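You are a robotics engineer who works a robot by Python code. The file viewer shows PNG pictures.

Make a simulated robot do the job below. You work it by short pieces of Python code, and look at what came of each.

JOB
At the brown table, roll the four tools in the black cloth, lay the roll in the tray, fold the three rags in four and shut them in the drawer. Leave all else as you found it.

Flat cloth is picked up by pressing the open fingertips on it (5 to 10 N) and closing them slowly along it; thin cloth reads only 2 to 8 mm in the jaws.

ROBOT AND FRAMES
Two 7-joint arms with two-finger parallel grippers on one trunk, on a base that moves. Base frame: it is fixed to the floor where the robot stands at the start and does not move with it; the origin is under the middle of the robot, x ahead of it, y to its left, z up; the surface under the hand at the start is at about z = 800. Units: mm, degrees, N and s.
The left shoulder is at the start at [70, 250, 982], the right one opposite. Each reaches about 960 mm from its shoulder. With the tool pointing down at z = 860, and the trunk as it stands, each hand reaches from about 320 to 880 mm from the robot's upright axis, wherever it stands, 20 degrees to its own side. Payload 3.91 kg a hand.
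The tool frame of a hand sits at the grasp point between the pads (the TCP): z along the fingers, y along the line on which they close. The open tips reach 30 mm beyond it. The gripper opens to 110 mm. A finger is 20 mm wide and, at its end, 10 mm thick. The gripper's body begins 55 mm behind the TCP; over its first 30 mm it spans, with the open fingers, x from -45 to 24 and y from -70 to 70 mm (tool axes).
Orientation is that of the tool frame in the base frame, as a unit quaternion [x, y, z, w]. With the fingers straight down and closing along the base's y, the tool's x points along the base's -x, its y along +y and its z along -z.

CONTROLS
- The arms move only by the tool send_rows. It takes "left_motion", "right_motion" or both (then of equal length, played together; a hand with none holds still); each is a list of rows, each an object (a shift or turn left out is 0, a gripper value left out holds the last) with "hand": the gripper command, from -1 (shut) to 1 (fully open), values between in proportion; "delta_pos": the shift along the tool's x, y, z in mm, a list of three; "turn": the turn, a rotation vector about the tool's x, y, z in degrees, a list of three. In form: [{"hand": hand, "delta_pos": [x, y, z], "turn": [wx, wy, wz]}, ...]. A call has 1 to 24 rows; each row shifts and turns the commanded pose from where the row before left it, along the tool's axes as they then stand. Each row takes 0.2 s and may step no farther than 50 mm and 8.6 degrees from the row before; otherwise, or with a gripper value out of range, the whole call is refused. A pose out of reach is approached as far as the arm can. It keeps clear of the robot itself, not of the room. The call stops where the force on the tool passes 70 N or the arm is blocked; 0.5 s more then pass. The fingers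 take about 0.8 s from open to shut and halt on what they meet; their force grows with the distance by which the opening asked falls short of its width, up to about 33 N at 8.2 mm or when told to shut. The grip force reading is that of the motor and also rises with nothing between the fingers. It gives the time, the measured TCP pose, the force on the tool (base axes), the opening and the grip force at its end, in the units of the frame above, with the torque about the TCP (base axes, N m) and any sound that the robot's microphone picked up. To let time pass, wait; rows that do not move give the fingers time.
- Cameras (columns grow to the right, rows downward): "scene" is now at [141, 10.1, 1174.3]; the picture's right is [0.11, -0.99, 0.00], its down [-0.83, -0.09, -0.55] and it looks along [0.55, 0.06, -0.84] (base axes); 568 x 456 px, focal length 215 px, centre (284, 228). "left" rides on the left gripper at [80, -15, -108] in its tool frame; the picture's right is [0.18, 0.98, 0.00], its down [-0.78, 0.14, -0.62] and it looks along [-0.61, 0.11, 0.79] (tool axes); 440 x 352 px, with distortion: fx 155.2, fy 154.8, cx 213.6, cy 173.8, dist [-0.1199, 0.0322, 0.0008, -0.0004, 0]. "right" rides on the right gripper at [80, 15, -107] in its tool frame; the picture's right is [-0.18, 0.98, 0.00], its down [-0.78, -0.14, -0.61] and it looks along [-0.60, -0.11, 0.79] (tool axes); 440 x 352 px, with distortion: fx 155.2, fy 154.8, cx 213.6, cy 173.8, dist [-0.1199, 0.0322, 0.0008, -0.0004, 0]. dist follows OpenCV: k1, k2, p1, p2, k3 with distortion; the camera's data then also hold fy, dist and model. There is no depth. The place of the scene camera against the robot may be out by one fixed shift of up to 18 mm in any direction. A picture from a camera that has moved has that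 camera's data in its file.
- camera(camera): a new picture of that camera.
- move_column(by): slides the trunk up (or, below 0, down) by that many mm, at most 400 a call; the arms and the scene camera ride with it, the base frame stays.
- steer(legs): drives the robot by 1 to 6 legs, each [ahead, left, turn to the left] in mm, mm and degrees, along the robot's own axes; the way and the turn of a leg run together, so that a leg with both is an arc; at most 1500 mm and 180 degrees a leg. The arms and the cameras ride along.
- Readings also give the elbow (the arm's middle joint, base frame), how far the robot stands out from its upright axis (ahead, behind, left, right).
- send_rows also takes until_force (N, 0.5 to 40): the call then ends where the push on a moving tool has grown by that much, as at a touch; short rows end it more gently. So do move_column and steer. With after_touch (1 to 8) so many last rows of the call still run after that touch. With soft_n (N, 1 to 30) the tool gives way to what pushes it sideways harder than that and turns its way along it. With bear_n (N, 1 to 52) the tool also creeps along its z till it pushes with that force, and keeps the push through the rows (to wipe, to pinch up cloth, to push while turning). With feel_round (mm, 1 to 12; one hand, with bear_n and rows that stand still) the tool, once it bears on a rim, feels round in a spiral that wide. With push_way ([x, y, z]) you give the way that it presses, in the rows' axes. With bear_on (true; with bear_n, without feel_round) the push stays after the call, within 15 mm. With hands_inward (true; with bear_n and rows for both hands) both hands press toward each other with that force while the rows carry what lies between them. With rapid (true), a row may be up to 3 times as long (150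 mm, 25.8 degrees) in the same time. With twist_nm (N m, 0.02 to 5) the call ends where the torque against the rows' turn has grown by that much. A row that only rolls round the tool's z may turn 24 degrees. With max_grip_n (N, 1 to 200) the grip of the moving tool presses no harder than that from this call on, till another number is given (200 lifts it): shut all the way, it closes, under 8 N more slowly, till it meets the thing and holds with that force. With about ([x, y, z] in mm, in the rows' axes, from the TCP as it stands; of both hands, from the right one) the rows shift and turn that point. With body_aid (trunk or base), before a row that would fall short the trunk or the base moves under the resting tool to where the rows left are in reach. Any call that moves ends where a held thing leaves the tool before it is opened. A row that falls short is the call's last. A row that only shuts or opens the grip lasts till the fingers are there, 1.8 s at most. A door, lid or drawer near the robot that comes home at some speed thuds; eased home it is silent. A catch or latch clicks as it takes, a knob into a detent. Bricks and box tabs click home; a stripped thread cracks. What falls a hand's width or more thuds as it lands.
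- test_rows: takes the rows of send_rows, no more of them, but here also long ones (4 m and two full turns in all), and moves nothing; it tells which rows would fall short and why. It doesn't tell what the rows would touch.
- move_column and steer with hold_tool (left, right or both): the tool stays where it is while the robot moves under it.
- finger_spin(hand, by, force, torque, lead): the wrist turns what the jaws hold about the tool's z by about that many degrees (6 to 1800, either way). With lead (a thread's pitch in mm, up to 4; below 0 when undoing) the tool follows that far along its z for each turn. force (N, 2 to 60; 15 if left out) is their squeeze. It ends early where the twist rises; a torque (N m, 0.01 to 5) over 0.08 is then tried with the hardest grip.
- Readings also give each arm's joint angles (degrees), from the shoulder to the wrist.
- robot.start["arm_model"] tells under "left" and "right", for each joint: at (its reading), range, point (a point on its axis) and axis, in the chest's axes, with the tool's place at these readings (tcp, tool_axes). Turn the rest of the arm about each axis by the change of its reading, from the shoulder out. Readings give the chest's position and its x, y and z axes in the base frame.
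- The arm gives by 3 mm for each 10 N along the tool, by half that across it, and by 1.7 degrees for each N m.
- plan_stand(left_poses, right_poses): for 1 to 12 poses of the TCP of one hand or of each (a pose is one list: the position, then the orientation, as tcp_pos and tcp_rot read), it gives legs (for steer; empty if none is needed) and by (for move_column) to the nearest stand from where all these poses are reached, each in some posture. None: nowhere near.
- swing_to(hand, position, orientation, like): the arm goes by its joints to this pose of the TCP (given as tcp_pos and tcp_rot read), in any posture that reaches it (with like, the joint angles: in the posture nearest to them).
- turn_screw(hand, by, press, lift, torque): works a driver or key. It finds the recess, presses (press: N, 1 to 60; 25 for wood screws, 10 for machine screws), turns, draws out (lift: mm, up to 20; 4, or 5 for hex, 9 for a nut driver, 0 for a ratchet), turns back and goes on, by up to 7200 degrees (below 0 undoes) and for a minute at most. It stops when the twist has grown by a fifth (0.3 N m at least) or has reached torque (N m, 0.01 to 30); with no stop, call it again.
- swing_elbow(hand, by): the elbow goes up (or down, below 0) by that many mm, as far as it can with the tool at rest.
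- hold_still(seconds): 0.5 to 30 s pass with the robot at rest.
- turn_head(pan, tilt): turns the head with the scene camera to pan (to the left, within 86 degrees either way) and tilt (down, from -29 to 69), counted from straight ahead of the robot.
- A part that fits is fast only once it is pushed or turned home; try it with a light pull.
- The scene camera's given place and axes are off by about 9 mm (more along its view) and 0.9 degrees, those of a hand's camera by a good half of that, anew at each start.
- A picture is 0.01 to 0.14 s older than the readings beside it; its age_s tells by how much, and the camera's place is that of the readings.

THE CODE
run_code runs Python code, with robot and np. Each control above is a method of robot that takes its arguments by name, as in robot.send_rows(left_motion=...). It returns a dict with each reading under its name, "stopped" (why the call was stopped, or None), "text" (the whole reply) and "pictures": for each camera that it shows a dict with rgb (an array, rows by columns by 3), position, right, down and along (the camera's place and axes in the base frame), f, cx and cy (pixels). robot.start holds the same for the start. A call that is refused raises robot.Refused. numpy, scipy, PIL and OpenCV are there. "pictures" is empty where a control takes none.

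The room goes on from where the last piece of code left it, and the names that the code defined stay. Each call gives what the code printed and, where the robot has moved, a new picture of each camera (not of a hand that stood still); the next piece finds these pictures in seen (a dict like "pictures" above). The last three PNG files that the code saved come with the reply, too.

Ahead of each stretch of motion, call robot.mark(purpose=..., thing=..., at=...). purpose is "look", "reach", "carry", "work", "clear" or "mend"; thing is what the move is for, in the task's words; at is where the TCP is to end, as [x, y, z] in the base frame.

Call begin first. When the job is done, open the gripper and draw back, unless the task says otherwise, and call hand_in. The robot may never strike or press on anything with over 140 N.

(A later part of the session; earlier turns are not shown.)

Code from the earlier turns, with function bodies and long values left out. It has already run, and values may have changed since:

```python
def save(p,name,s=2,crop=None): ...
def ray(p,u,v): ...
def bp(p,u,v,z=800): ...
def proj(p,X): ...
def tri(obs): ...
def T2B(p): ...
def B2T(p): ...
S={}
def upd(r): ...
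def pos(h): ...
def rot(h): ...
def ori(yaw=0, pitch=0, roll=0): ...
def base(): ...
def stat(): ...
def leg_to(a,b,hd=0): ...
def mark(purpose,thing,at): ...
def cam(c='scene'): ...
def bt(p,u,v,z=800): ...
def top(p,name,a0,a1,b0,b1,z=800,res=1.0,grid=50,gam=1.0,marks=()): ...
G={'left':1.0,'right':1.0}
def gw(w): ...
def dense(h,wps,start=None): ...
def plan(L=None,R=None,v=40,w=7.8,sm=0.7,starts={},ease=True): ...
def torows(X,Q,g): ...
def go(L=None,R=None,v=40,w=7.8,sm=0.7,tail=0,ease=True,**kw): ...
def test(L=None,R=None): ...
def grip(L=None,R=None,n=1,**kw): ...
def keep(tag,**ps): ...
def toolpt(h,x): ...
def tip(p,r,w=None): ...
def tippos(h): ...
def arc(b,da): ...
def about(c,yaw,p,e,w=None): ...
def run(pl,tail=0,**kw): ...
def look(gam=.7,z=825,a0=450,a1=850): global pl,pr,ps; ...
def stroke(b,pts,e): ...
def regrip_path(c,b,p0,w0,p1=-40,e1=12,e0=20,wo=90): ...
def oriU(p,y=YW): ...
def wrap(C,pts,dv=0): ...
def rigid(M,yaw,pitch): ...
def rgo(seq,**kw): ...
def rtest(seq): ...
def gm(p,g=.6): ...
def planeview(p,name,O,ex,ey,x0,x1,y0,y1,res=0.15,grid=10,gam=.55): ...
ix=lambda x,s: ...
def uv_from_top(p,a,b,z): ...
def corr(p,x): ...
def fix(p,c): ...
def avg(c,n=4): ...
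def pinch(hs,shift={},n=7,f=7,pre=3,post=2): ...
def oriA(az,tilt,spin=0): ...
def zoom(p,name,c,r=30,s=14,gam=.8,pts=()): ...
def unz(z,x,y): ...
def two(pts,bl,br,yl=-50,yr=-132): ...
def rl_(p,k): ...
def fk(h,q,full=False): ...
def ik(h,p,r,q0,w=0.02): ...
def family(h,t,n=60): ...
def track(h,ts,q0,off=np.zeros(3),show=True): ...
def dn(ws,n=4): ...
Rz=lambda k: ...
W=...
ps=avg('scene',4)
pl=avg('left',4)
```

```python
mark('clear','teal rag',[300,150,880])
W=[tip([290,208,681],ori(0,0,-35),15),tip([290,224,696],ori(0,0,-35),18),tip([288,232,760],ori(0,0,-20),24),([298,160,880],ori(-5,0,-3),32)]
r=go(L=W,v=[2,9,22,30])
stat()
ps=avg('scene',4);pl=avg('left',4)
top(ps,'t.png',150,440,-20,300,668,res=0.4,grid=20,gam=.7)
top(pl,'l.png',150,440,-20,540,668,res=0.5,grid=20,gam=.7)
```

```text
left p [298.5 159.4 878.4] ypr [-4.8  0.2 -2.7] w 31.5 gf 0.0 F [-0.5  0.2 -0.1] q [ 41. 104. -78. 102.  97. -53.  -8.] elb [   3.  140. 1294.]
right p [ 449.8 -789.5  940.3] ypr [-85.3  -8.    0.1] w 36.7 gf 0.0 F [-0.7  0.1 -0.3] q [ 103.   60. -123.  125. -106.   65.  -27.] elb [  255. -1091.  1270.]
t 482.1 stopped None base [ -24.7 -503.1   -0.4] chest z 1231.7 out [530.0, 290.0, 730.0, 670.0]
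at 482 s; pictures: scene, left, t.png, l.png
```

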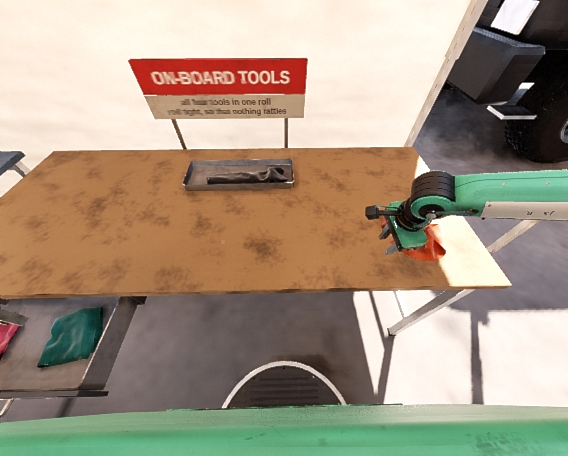

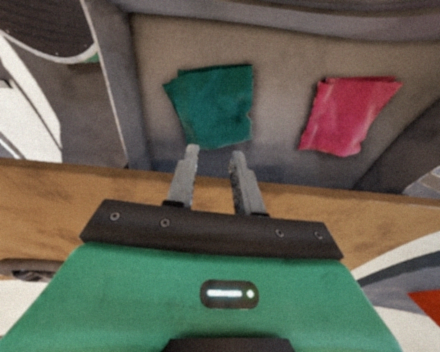

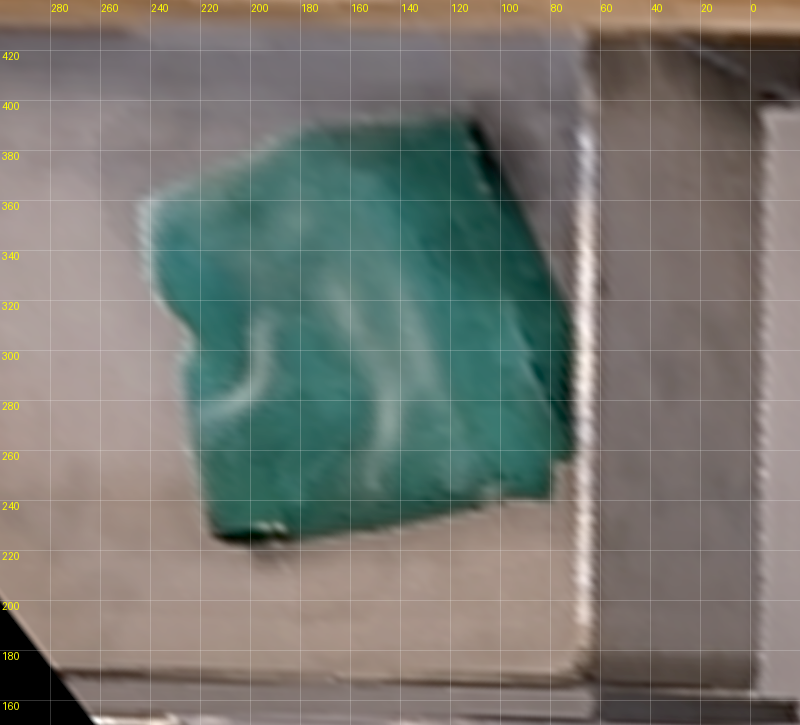

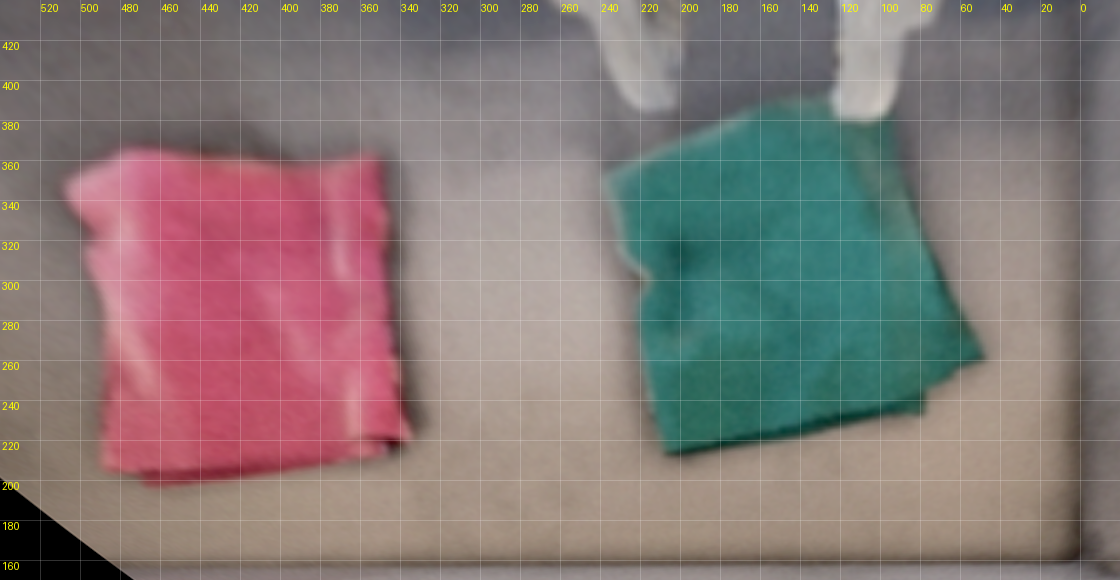

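```python
mark('reach','orange rag',[535,-900,835])
r=upd(robot.steer(legs=[leg_to(-22,-760,0)]))
stat()
ps=avg('scene',8);pr=avg('right',4)
top(ps,'t.png',420,720,-1160,-820,803,res=0.33,grid=20,gam=1.0)
top(pr,'r.png',420,720,-1160,-820,803,res=0.33,grid=20,gam=1.0)
```

```text
left p [297.8 -96.6 878.4] ypr [-4.7  0.1 -2.9] w 31.5 gf 0.1 F [-0.6 -0.1 -0.1] q [ 41. 104. -78. 102.  98. -52.  -9.] elb [   3. -116. 1294.]
right p [  452.8 -1045.6   940. ] ypr [-85.   -8.    0.1] w 36.7 gf 0.0 F [-0.9 -0.2 -0.5] q [ 103.   60. -123.  125. -106.   65.  -27.] elb [  259. -1347.  1270.]
t 484.3 stopped None base [ -21.3 -758.7   -0.4] chest z 1231.7 out [530.0, 290.0, 730.0, 670.0]
at 484 s; pictures: scene, right, left, t.png, r.png
```

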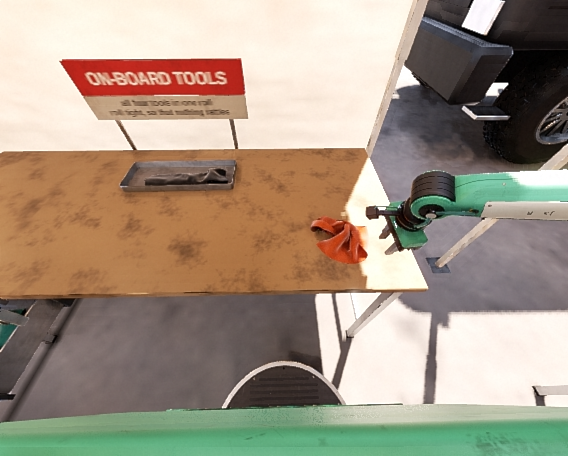

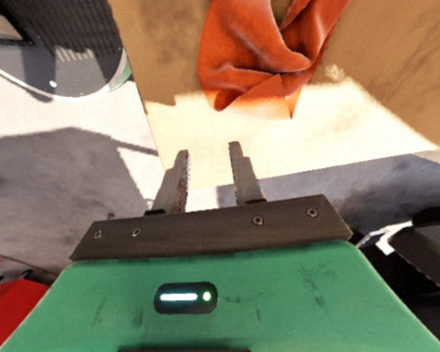

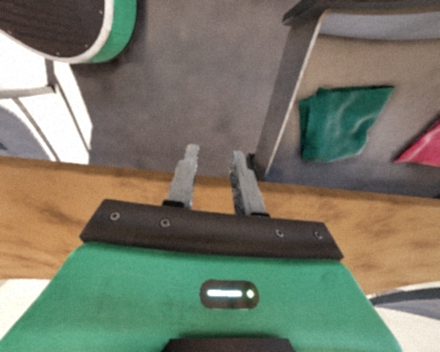

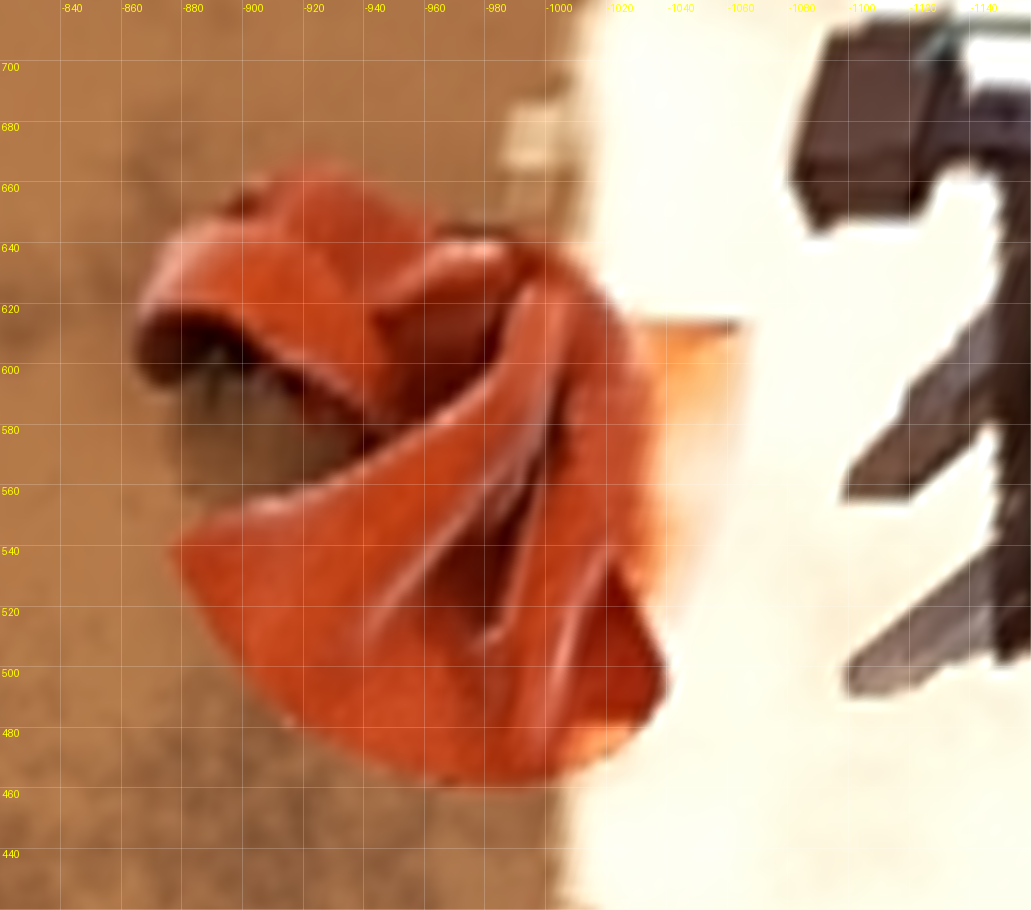

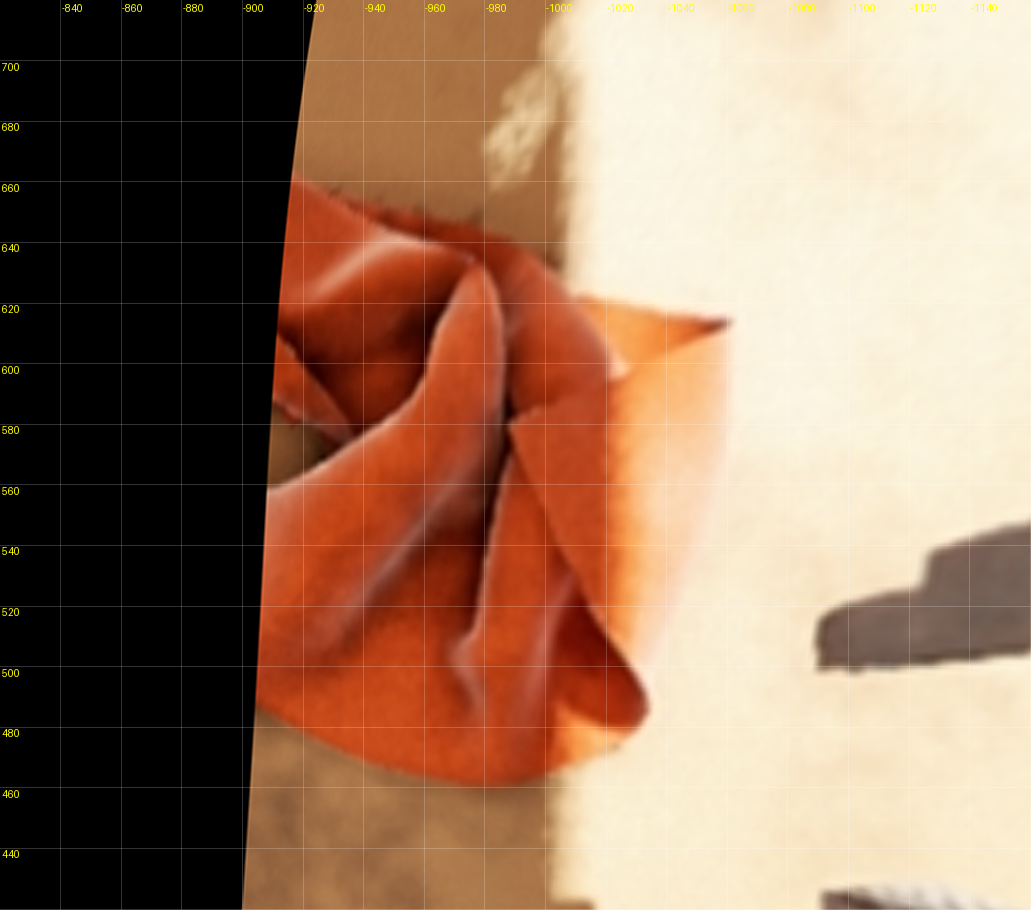

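```python
WR=[([505,-945,925],ori(-100,-2),38),([531,-901,880],ori(-106,0),38)]
WL=[([400,-300,930],oriA(-20,10),34),([450,-480,975],oriA(-50,35),32)]
test(L=WL,R=WR)
r=go(L=WL,R=WR,v=[42,36])
stat()
pr=avg('right',4)
top(pr,'r.png',460,620,-980,-840,802,res=0.22,grid=20,gam=.8,marks=[[531,-901]])
```

```text
every row is in reach
left p [ 450.1 -479.1  974. ] ypr [-55.5 -21.6 -28. ] w 31.5 gf 0.0 F [-0.8  0.4 -0.3] q [ 49.  78. -64. 130.  73. -49.   2.] elb [ 132. -121. 1174.]
right p [ 532.  -901.7  880.1] ypr [-105.9   -0.2   -0.1] w 36.7 gf 0.0 F [-0.7  0.2 -0.2] q [  92.   32. -117.  102.  -94.   64.   -4.] elb [  395. -1208.  1234.]
t 487.9 stopped None base [ -21.2 -758.5   -0.4] chest z 1232.4 out [620.0, 290.0, 720.0, 530.0]
at 488 s; pictures: scene, right, left, r.png
```

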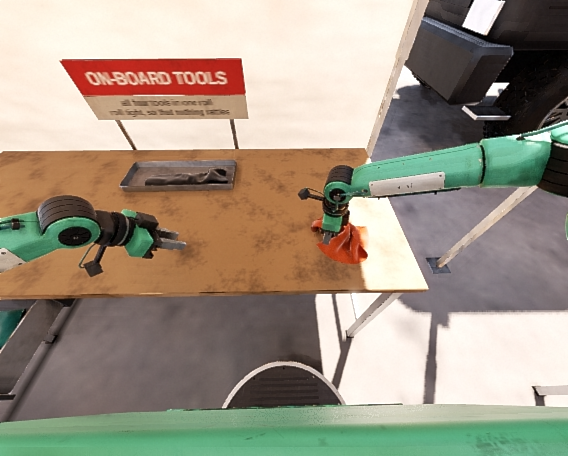

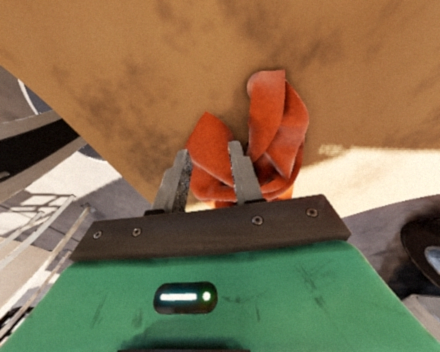

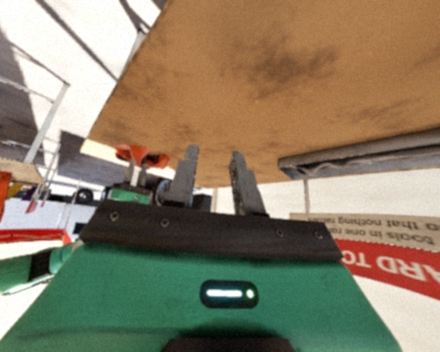

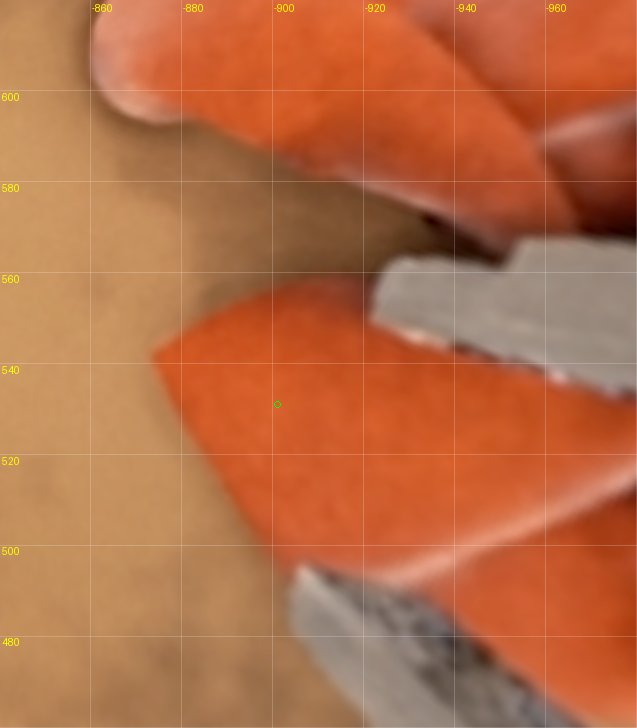

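```python
r=go(R=[([533,-902,836],ori(-105,0),39)],v=16)
mark('work','orange rag',[533,-902,831])
r=pinch(['right'],n=8,f=7)
stat()
pr=avg('right',4)
zoom(pr,'r.png',(210,130),r=60,s=6,gam=.8)
```

```text
left p [ 449.9 -478.6  974. ] ypr [-55.5 -21.6 -28. ] w 31.5 gf 0.1 F [-0.7  0.2 -0.2] q [ 49.  78. -64. 130.  73. -49.   2.] elb [ 132. -121. 1174.]
right p [ 532.7 -901.2  830.6] ypr [-105.     0.2    0.2] w 2.4 gf 21.8 F [-0.3  0.8  7.6] q [  87.   30. -118.   98.  -98.   61.   -6.] elb [  398. -1198.  1203.]
t 493.3 stopped None base [ -21.2 -758.5   -0.3] chest z 1232.5 out [620.0, 290.0, 720.0, 520.0]
at 493 s; pictures: scene, right, r.png
```

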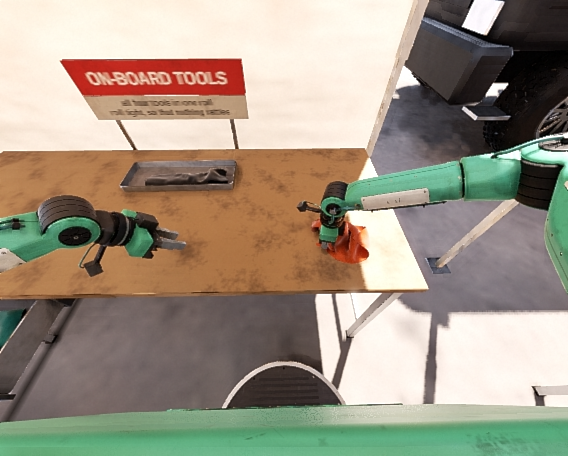

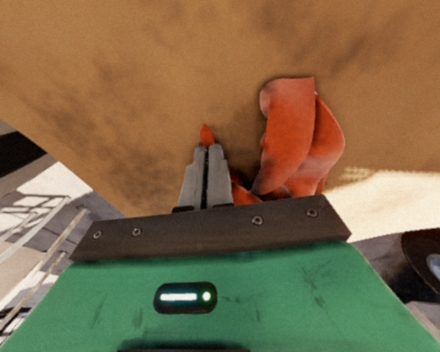

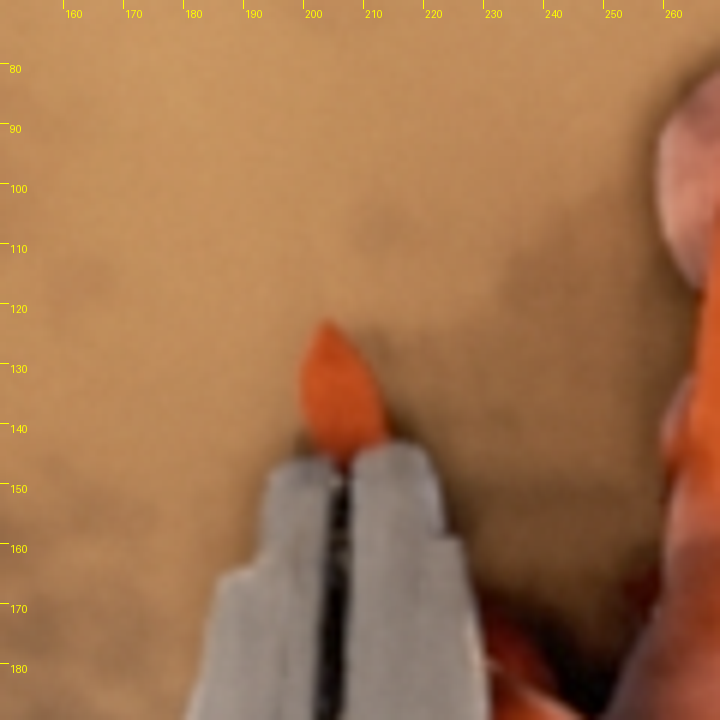

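```python
WR=[tip([535,-895,900],ori(-102,0)),tip([560,-850,1060],ori(-92,-6)),tip([590,-805,1178],ori(-82,-12)),tip([600,-800,1160],ori(-80,-12))]
WL=[tip([490,-530,960],oriA(-62,45),30),tip([520,-570,960],oriA(-68,55),28),tip([545,-600,960],oriA(-72,63),28),tip([548,-604,960],oriA(-73,64),28)]
test(L=WL,R=WR)
mark('work','orange rag',WR[-1][0])
r=go(L=WL,R=WR,v=[22,30,26,8],tail=3)
stat()
ps=avg('scene',6);pl=avg('left',6);pr=avg('right',4)
zoom(ps,'s.png',(295,190),r=70,s=6,gam=.9)
zoom(pl,'l.png',(215,130),r=80,s=5,gam=.9)
zoom(pr,'r.png',(205,90),r=70,s=5,gam=.9)
```

```text
every row is in reach
left p [ 540.6 -578.7  973.1] ypr [-82.2 -15.2 -63.2] w 28.6 gf 0.1 F [-1.   0.4 -0.2] q [ 43.  59. -57. 109. 113. -37. -55.] elb [ 207. -174. 1079.]
right p [ 594.4 -800.6 1186.3] ypr [-80.3 -11.8  -0. ] w 2.4 gf 21.2 F [-0.8  0.2 -0.5] q [ 114.   22. -100.   92.  -80.   83.  -31.] elb [  396. -1138.  1381.]
t 497.8 stopped None base [ -21.2 -758.5   -0.4] chest z 1232.3 out [670.0, 290.0, 670.0, 450.0]
at 501 s; pictures: scene, right, left, s.png, l.png, r.png
```

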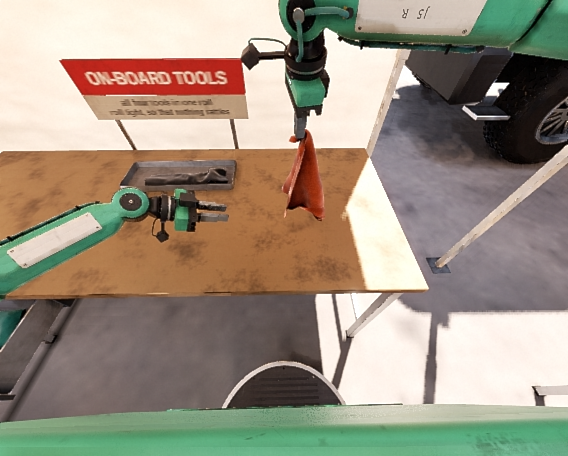

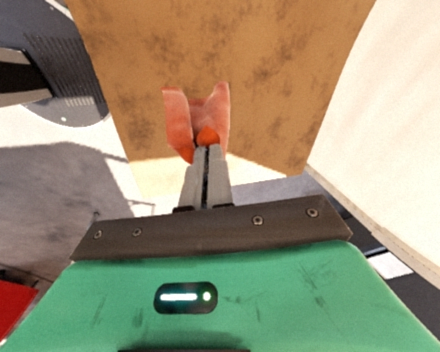

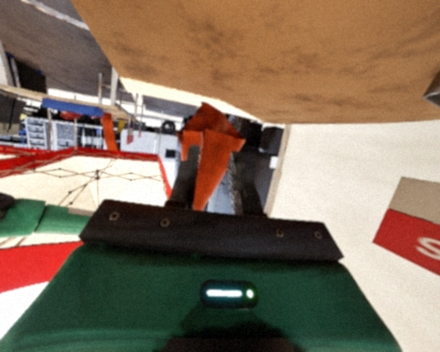

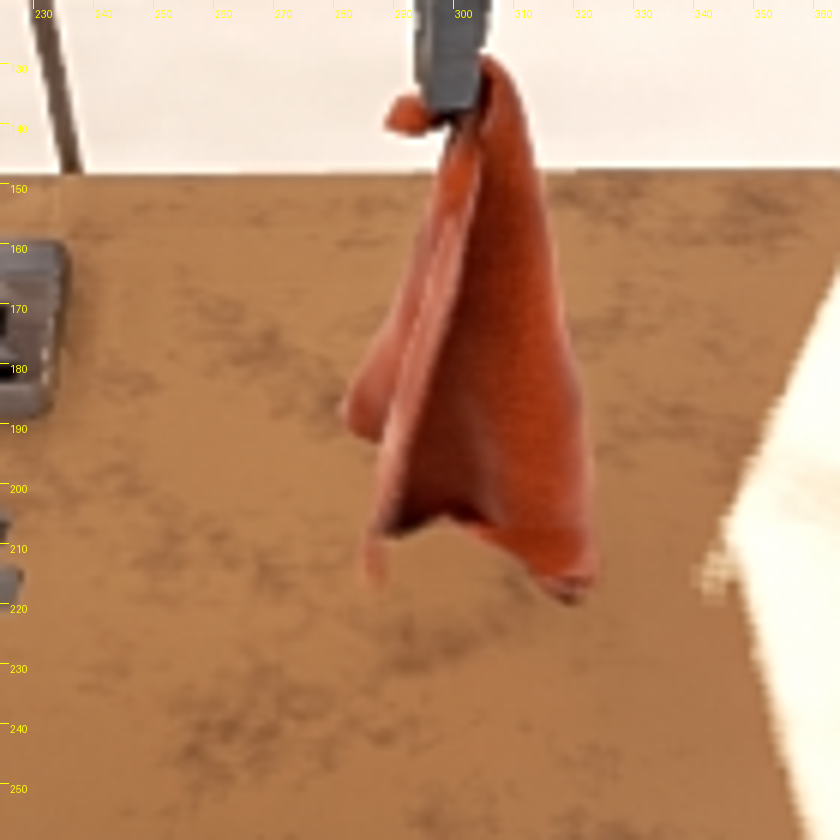

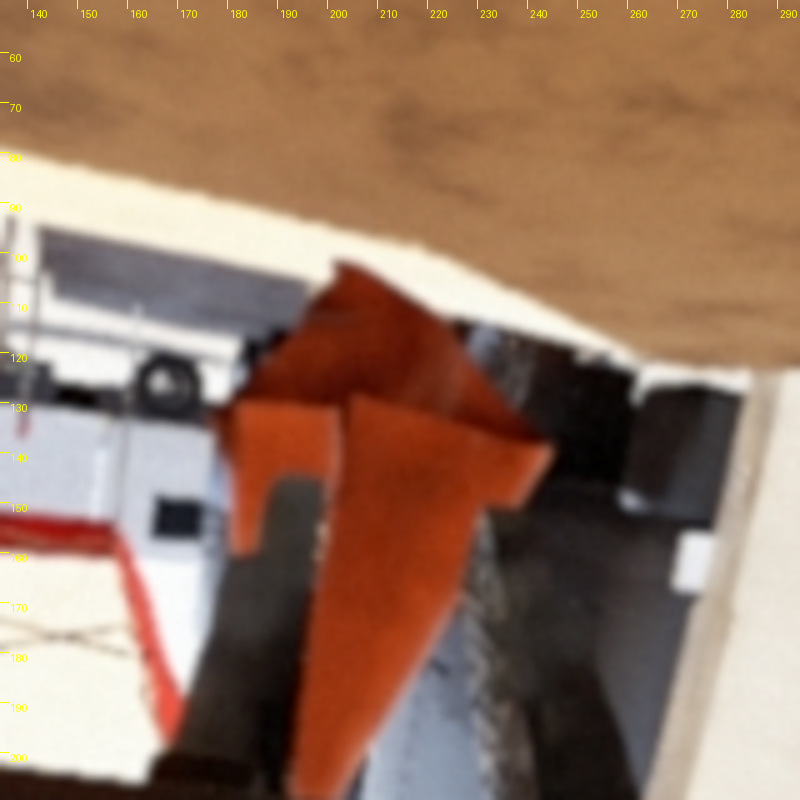

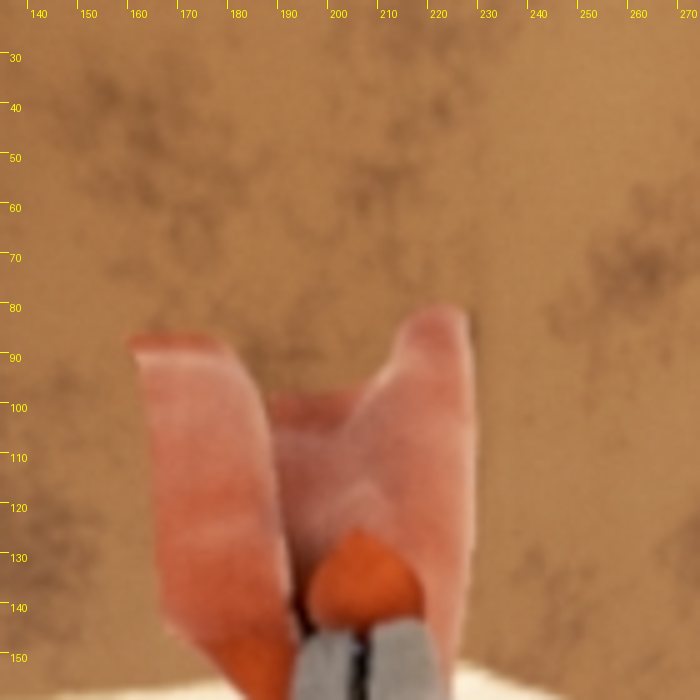

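```python
ps=avg('scene',4);pl=avg('left',4);pr=avg('right',4)
for n,o in dict(O2=[(ps,287,217),(pr,160,88),(pl,181,130)],f=[(pr,179,88),(pl,202,131)],O3=[(ps,319,220),(pl,202,102)],far=[(ps,282,189),(pr,226,82),(pl,245,139)]).items():
    X=tri(o);print(n,B2T(X),[ (proj(p,X)-[u,v]).round(1) for p,u,v in o])
print(tippos('right'))
zoom(ps,'s.png',(295,200),r=35,s=10,gam=.9)
top(pr,'r.png',480,700,-900,-700,900,res=0.3,grid=20,gam=.9,marks=[tippos('right')])
```

```text
O2 [ 542.4 -769.8  935.3] [array([-1.6,  1.2]), array([0.3, 2.7]), array([1.3, 1.1])]
f [ 581.2 -767.9  928.3] [array([ 0.2, -0.1]), array([-0.2, -0. ])]
O3 [ 606.9 -889.1  845.2] [array([0. , 0.7]), array([0.5, 0.7])]
far [ 682.1 -761.8  926.7] [array([-0.4, -0.4]), array([-0.4,  0.7]), array([ 0. , -0.4])]
[ 600.5 -800.6 1156.9]
at 501 s; pictures: s.png, r.png
```

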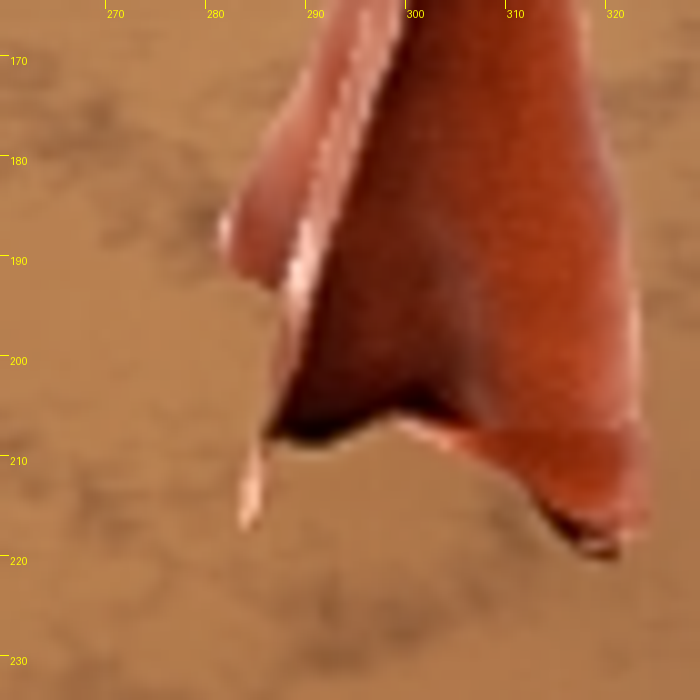

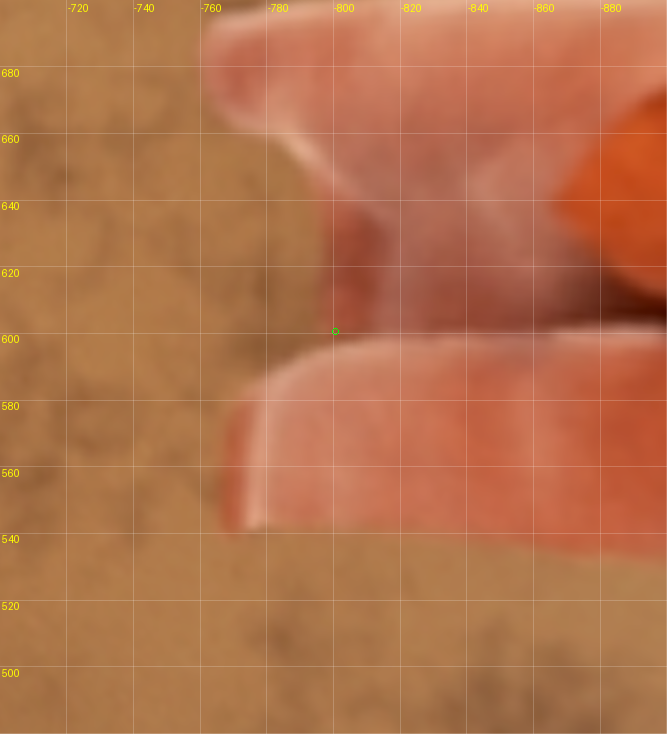

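```python
Lg=oriA(-12,68);d=Lg.apply([0,0,1]);FT=np.array([562,-768,944.])
WL=[tip([505,-680,965],oriA(-45,66),32),tip(FT-70*d+[0,8,0],oriA(-18,68),36),tip(FT-55*d,Lg,36)]
test(L=WL+[tip(FT,Lg)])
mark('reach','orange rag',FT-30*d)
r=go(L=WL,v=[26,22,12],tail=2)
stat()
ps=avg('scene',2);pl=avg('left',2);pr=avg('right',2)
n_=Lg.apply([0,1,0])
ax=[FT-k*d for k in (55,40,20,0)];pts=[x+s*18*n_ for x in ax for s in(-1,1)]
zoom(pr,'r.png',(160,90),r=50,s=8,gam=.9,pts=pts)
zoom(pl,'l.png',(215,130),r=55,s=8,gam=.9,pts=pts)
zoom(ps,'s.png',(290,210),r=35,s=10,gam=.9,pts=ax)
```

```text
every row is in reach
left p [ 485.4 -751.7  975.1] ypr [-29.7 -65.4 -27.4] w 34.5 gf 0.1 F [-0.9  0.2 -0.2] q [ 15.  13. -51. 127. -26. -74.  42.] elb [ 161. -435.  855.]
right p [ 594.5 -801.6 1186.4] ypr [-80.3 -11.9   0.1] w 2.4 gf 21.9 F [-0.8  0.2 -0.8] q [ 114.   21. -100.   92.  -80.   84.  -31.] elb [  396. -1138.  1380.]
t 503.9 stopped None base [ -21.2 -758.5   -0.4] chest z 1232.0 out [670.0, 290.0, 400.0, 450.0]
at 504 s; pictures: scene, left, r.png, l.png, s.png
```

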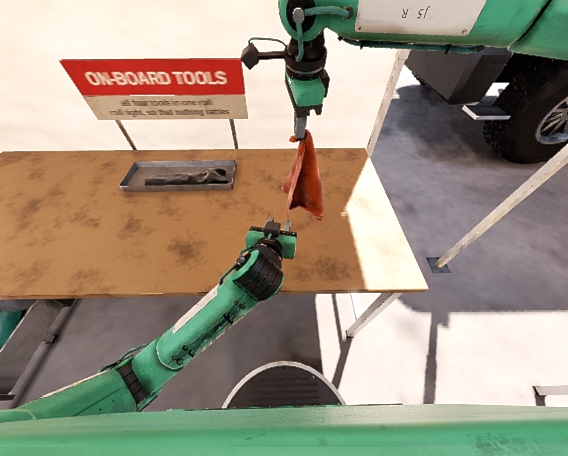

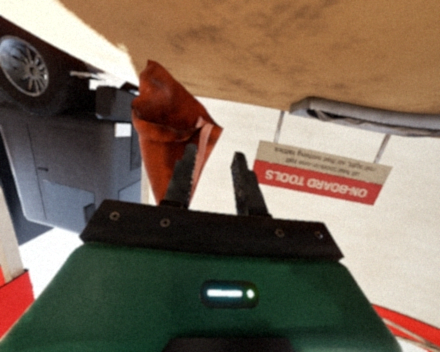

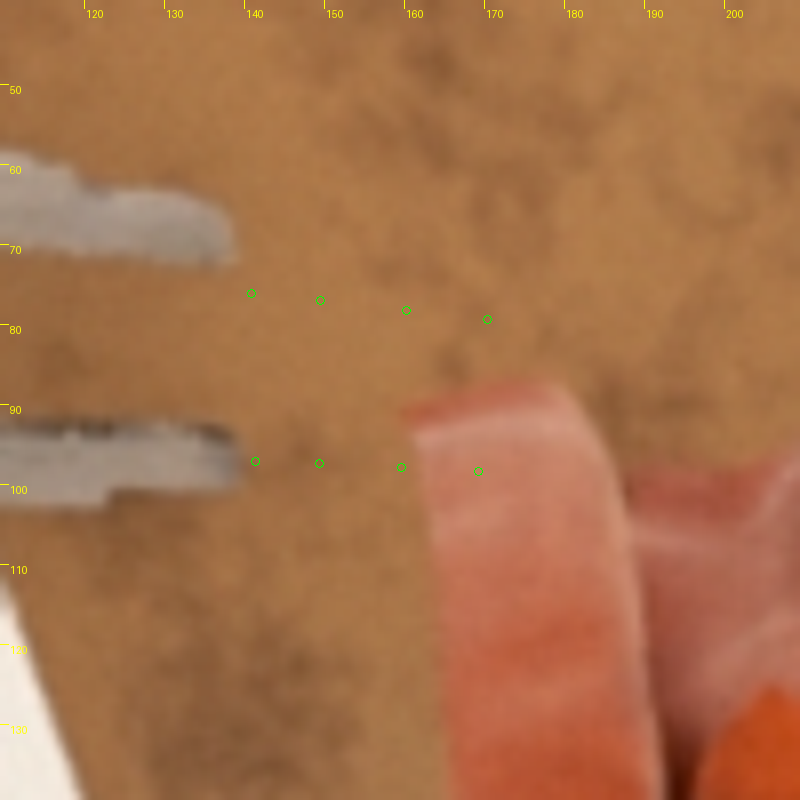

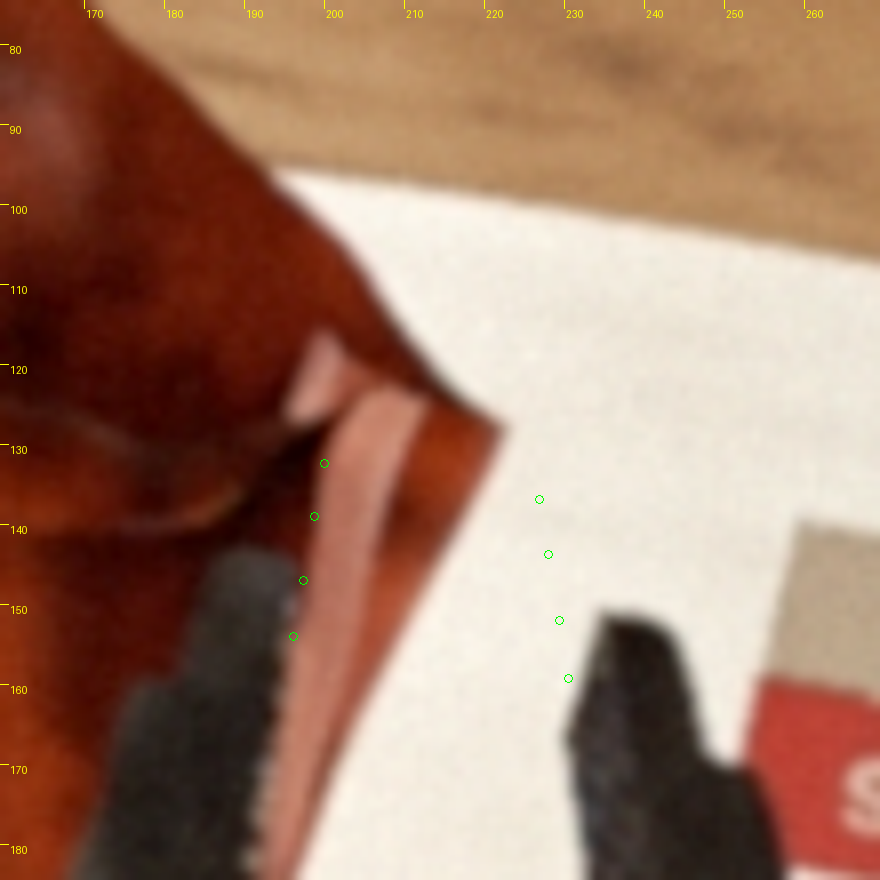

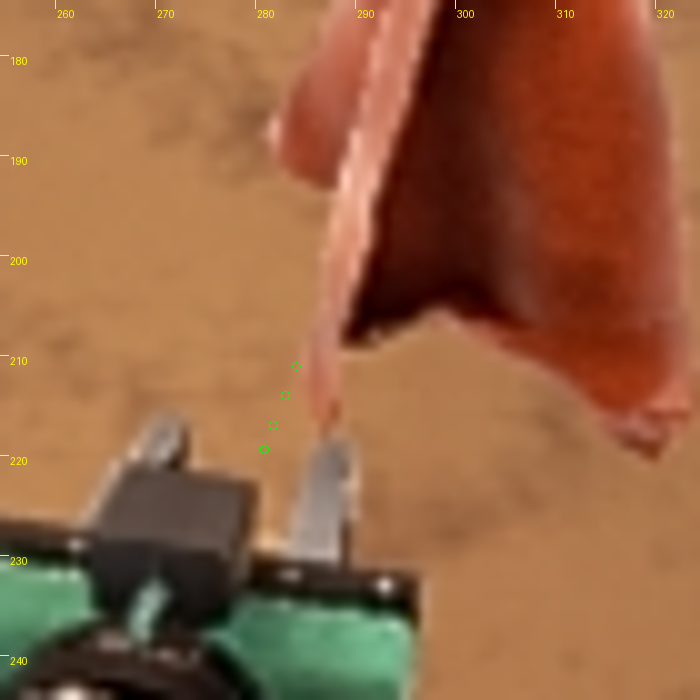

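```python
X=B2T(tri([(pl,200,116),(ps,287,217.5),(pr,159,91)]));print(X, B2T(tri([(pl,200,116),(pr,159,91)])),B2T(tri([(pl,200,116),(ps,287,217.5)])),tippos('left'))
Lg=oriA(-6,68);d=Lg.apply([0,0,1]);FT=np.array([X[0]+21,-779,X[2]+13])
print(FT)
r=go(L=[tip(FT-42*d,Lg,38),tip(FT,Lg,38)],v=[12,12],tail=1)
pl0=avg('left',1);pr0=avg('right',1)
G['left']=-1.0;upd(robot.send_rows(left_motion=[{'hand':-1.0}]))
stat()
ps=avg('scene',3);pl=avg('left',3);pr=avg('right',3)
zoom(pl0,'l0.png',(215,140),r=50,s=7,gam=.9)
zoom(pl,'l.png',(215,140),r=50,s=7,gam=.9)
zoom(pr,'r.png',(170,100),r=50,s=7,gam=.9)
```

```text
[ 541.7 -777.4  928.6] [ 536.9 -778.1  924.2] [ 551.4 -781.5  924.9] [ 512.7 -757.4  964. ]
[ 562.7 -779.   941.6]
left p [ 534.6 -775.7  953. ] ypr [-16.4 -67.2 -15.2] w 1.9 gf 32.8 F [-0.9  0.1  0. ] q [ 18.   7. -50. 116. -30. -73.  46.] elb [ 182. -477.  855.]
right p [ 594.6 -801.8 1186.4] ypr [-80.3 -11.9   0.1] w 2.4 gf 21.5 F [-0.8  0.3 -0.7] q [ 114.   21. -100.   92.  -80.   84.  -31.] elb [  396. -1138.  1380.]
t 506.5 stopped None base [ -21.2 -758.5   -0.4] chest z 1231.6 out [670.0, 290.0, 360.0, 450.0]
at 507 s; pictures: scene, left, l0.png, l.png, r.png
```

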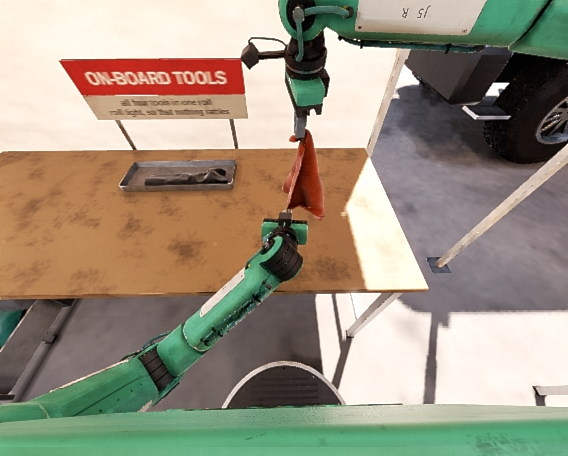

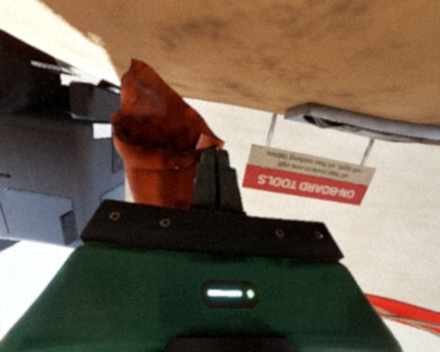

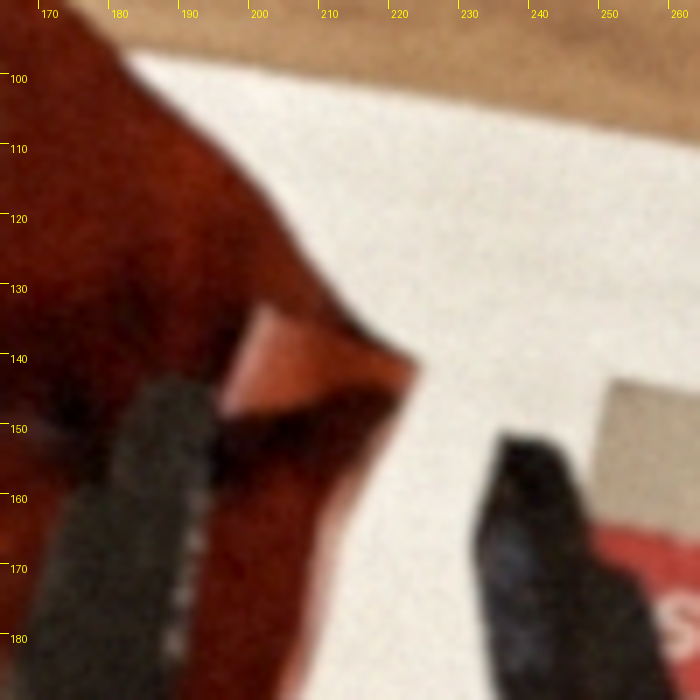

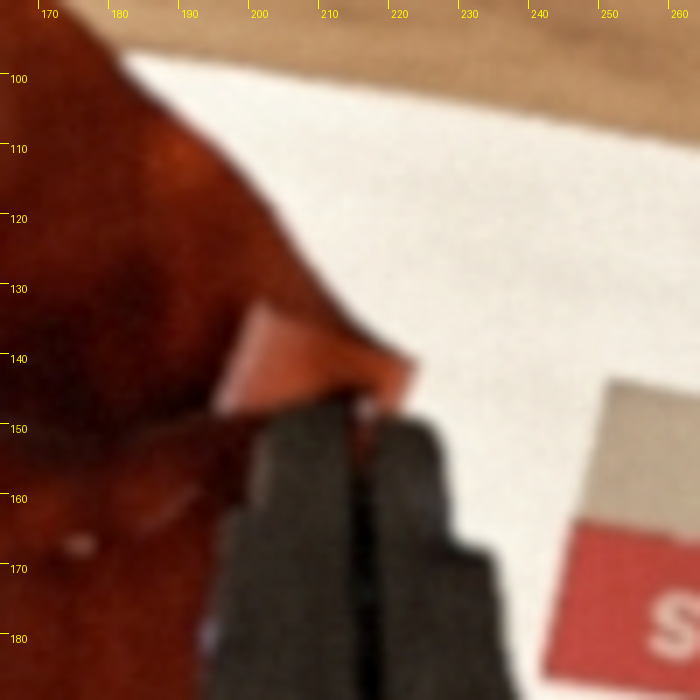

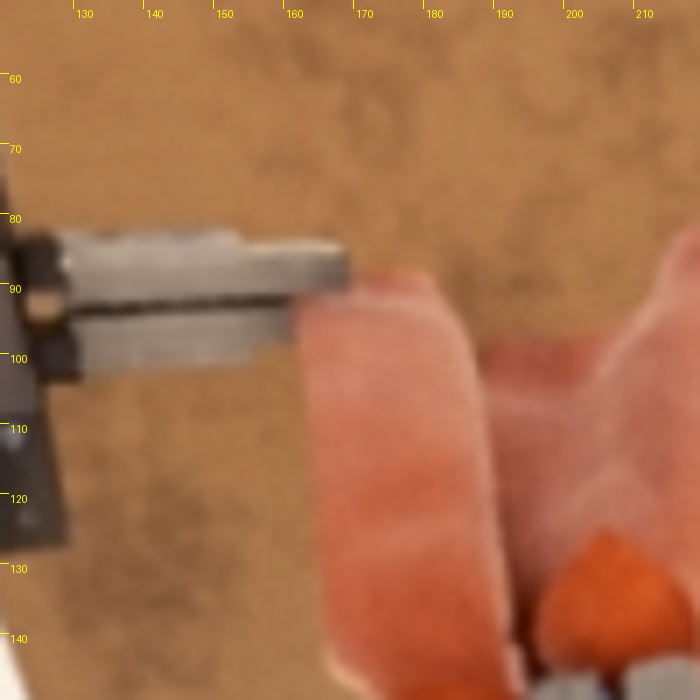

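```python
WL=[tip([570,-715,965],oriA(-28,55)),tip([595,-660,1030],oriA(-55,32)),tip([640,-645,1098],ori(-78,-6))]
WR=[tip([608,-818,1148],ori(-120,-10)),tip([625,-848,1125],ori(-168,-8)),tip([640,-863,1100],ori(-215,-6))]
test(L=WL,R=WR)
for x in track('left',WL,S['left_joint angles']): print(x, fk('left',x[2],True)[2][3].round())
mark('work','orange rag',WL[-1][0])
r=go(L=WL,R=WR,v=[20,22,20],tail=3)
stat()
ps=avg('scene',4);pl=avg('left',4);pr=avg('right',4)
planeview(ps,'v.png',[640,0,0],[0,-1,0],[0,0,1],560,980,760,1160,res=0.5,grid=20,gam=.9)
zoom(pr,'r.png',(210,110),r=85,s=5,gam=.9);zoom(pl,'l.png',(220,110),r=85,s=5,gam=.9)
```

```text
every row is in reach
(0, 21, array([ 27.,  24., -42., 123.,  16., -73.,  28.])) [ 233. -360.  908.]
(0, 28, array([ 54.,  34., -45., 109.,  66., -87.,   2.])) [ 334. -299. 1044.]
(0, 24, array([ 99.,  28., -91.,  87.,  93., -91., -19.])) [ 409. -341. 1289.]
left p [ 636.9 -645.5 1127.8] ypr [-77.5  -6.2   0.1] w 1.9 gf 32.7 F [-0.8  0.2 -0.4] q [  83.   25.  -66.   88.   76. -107.  -20.] elb [ 417. -356. 1194.]
right p [ 636.5 -862.  1130.3] ypr [145.5  -6.1  -0.2] w 2.2 gf 21.8 F [-0.9  0.3 -0.7] q [ 114.   24. -113.   86.  -72.   77.   92.] elb [  390. -1154.  1380.]
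t 511.9 stopped None base [ -21.2 -758.5   -0.4] chest z 1232.0 out [730.0, 290.0, 490.0, 480.0]
at 513 s; pictures: scene, right, left, v.png, r.png, l.png
```

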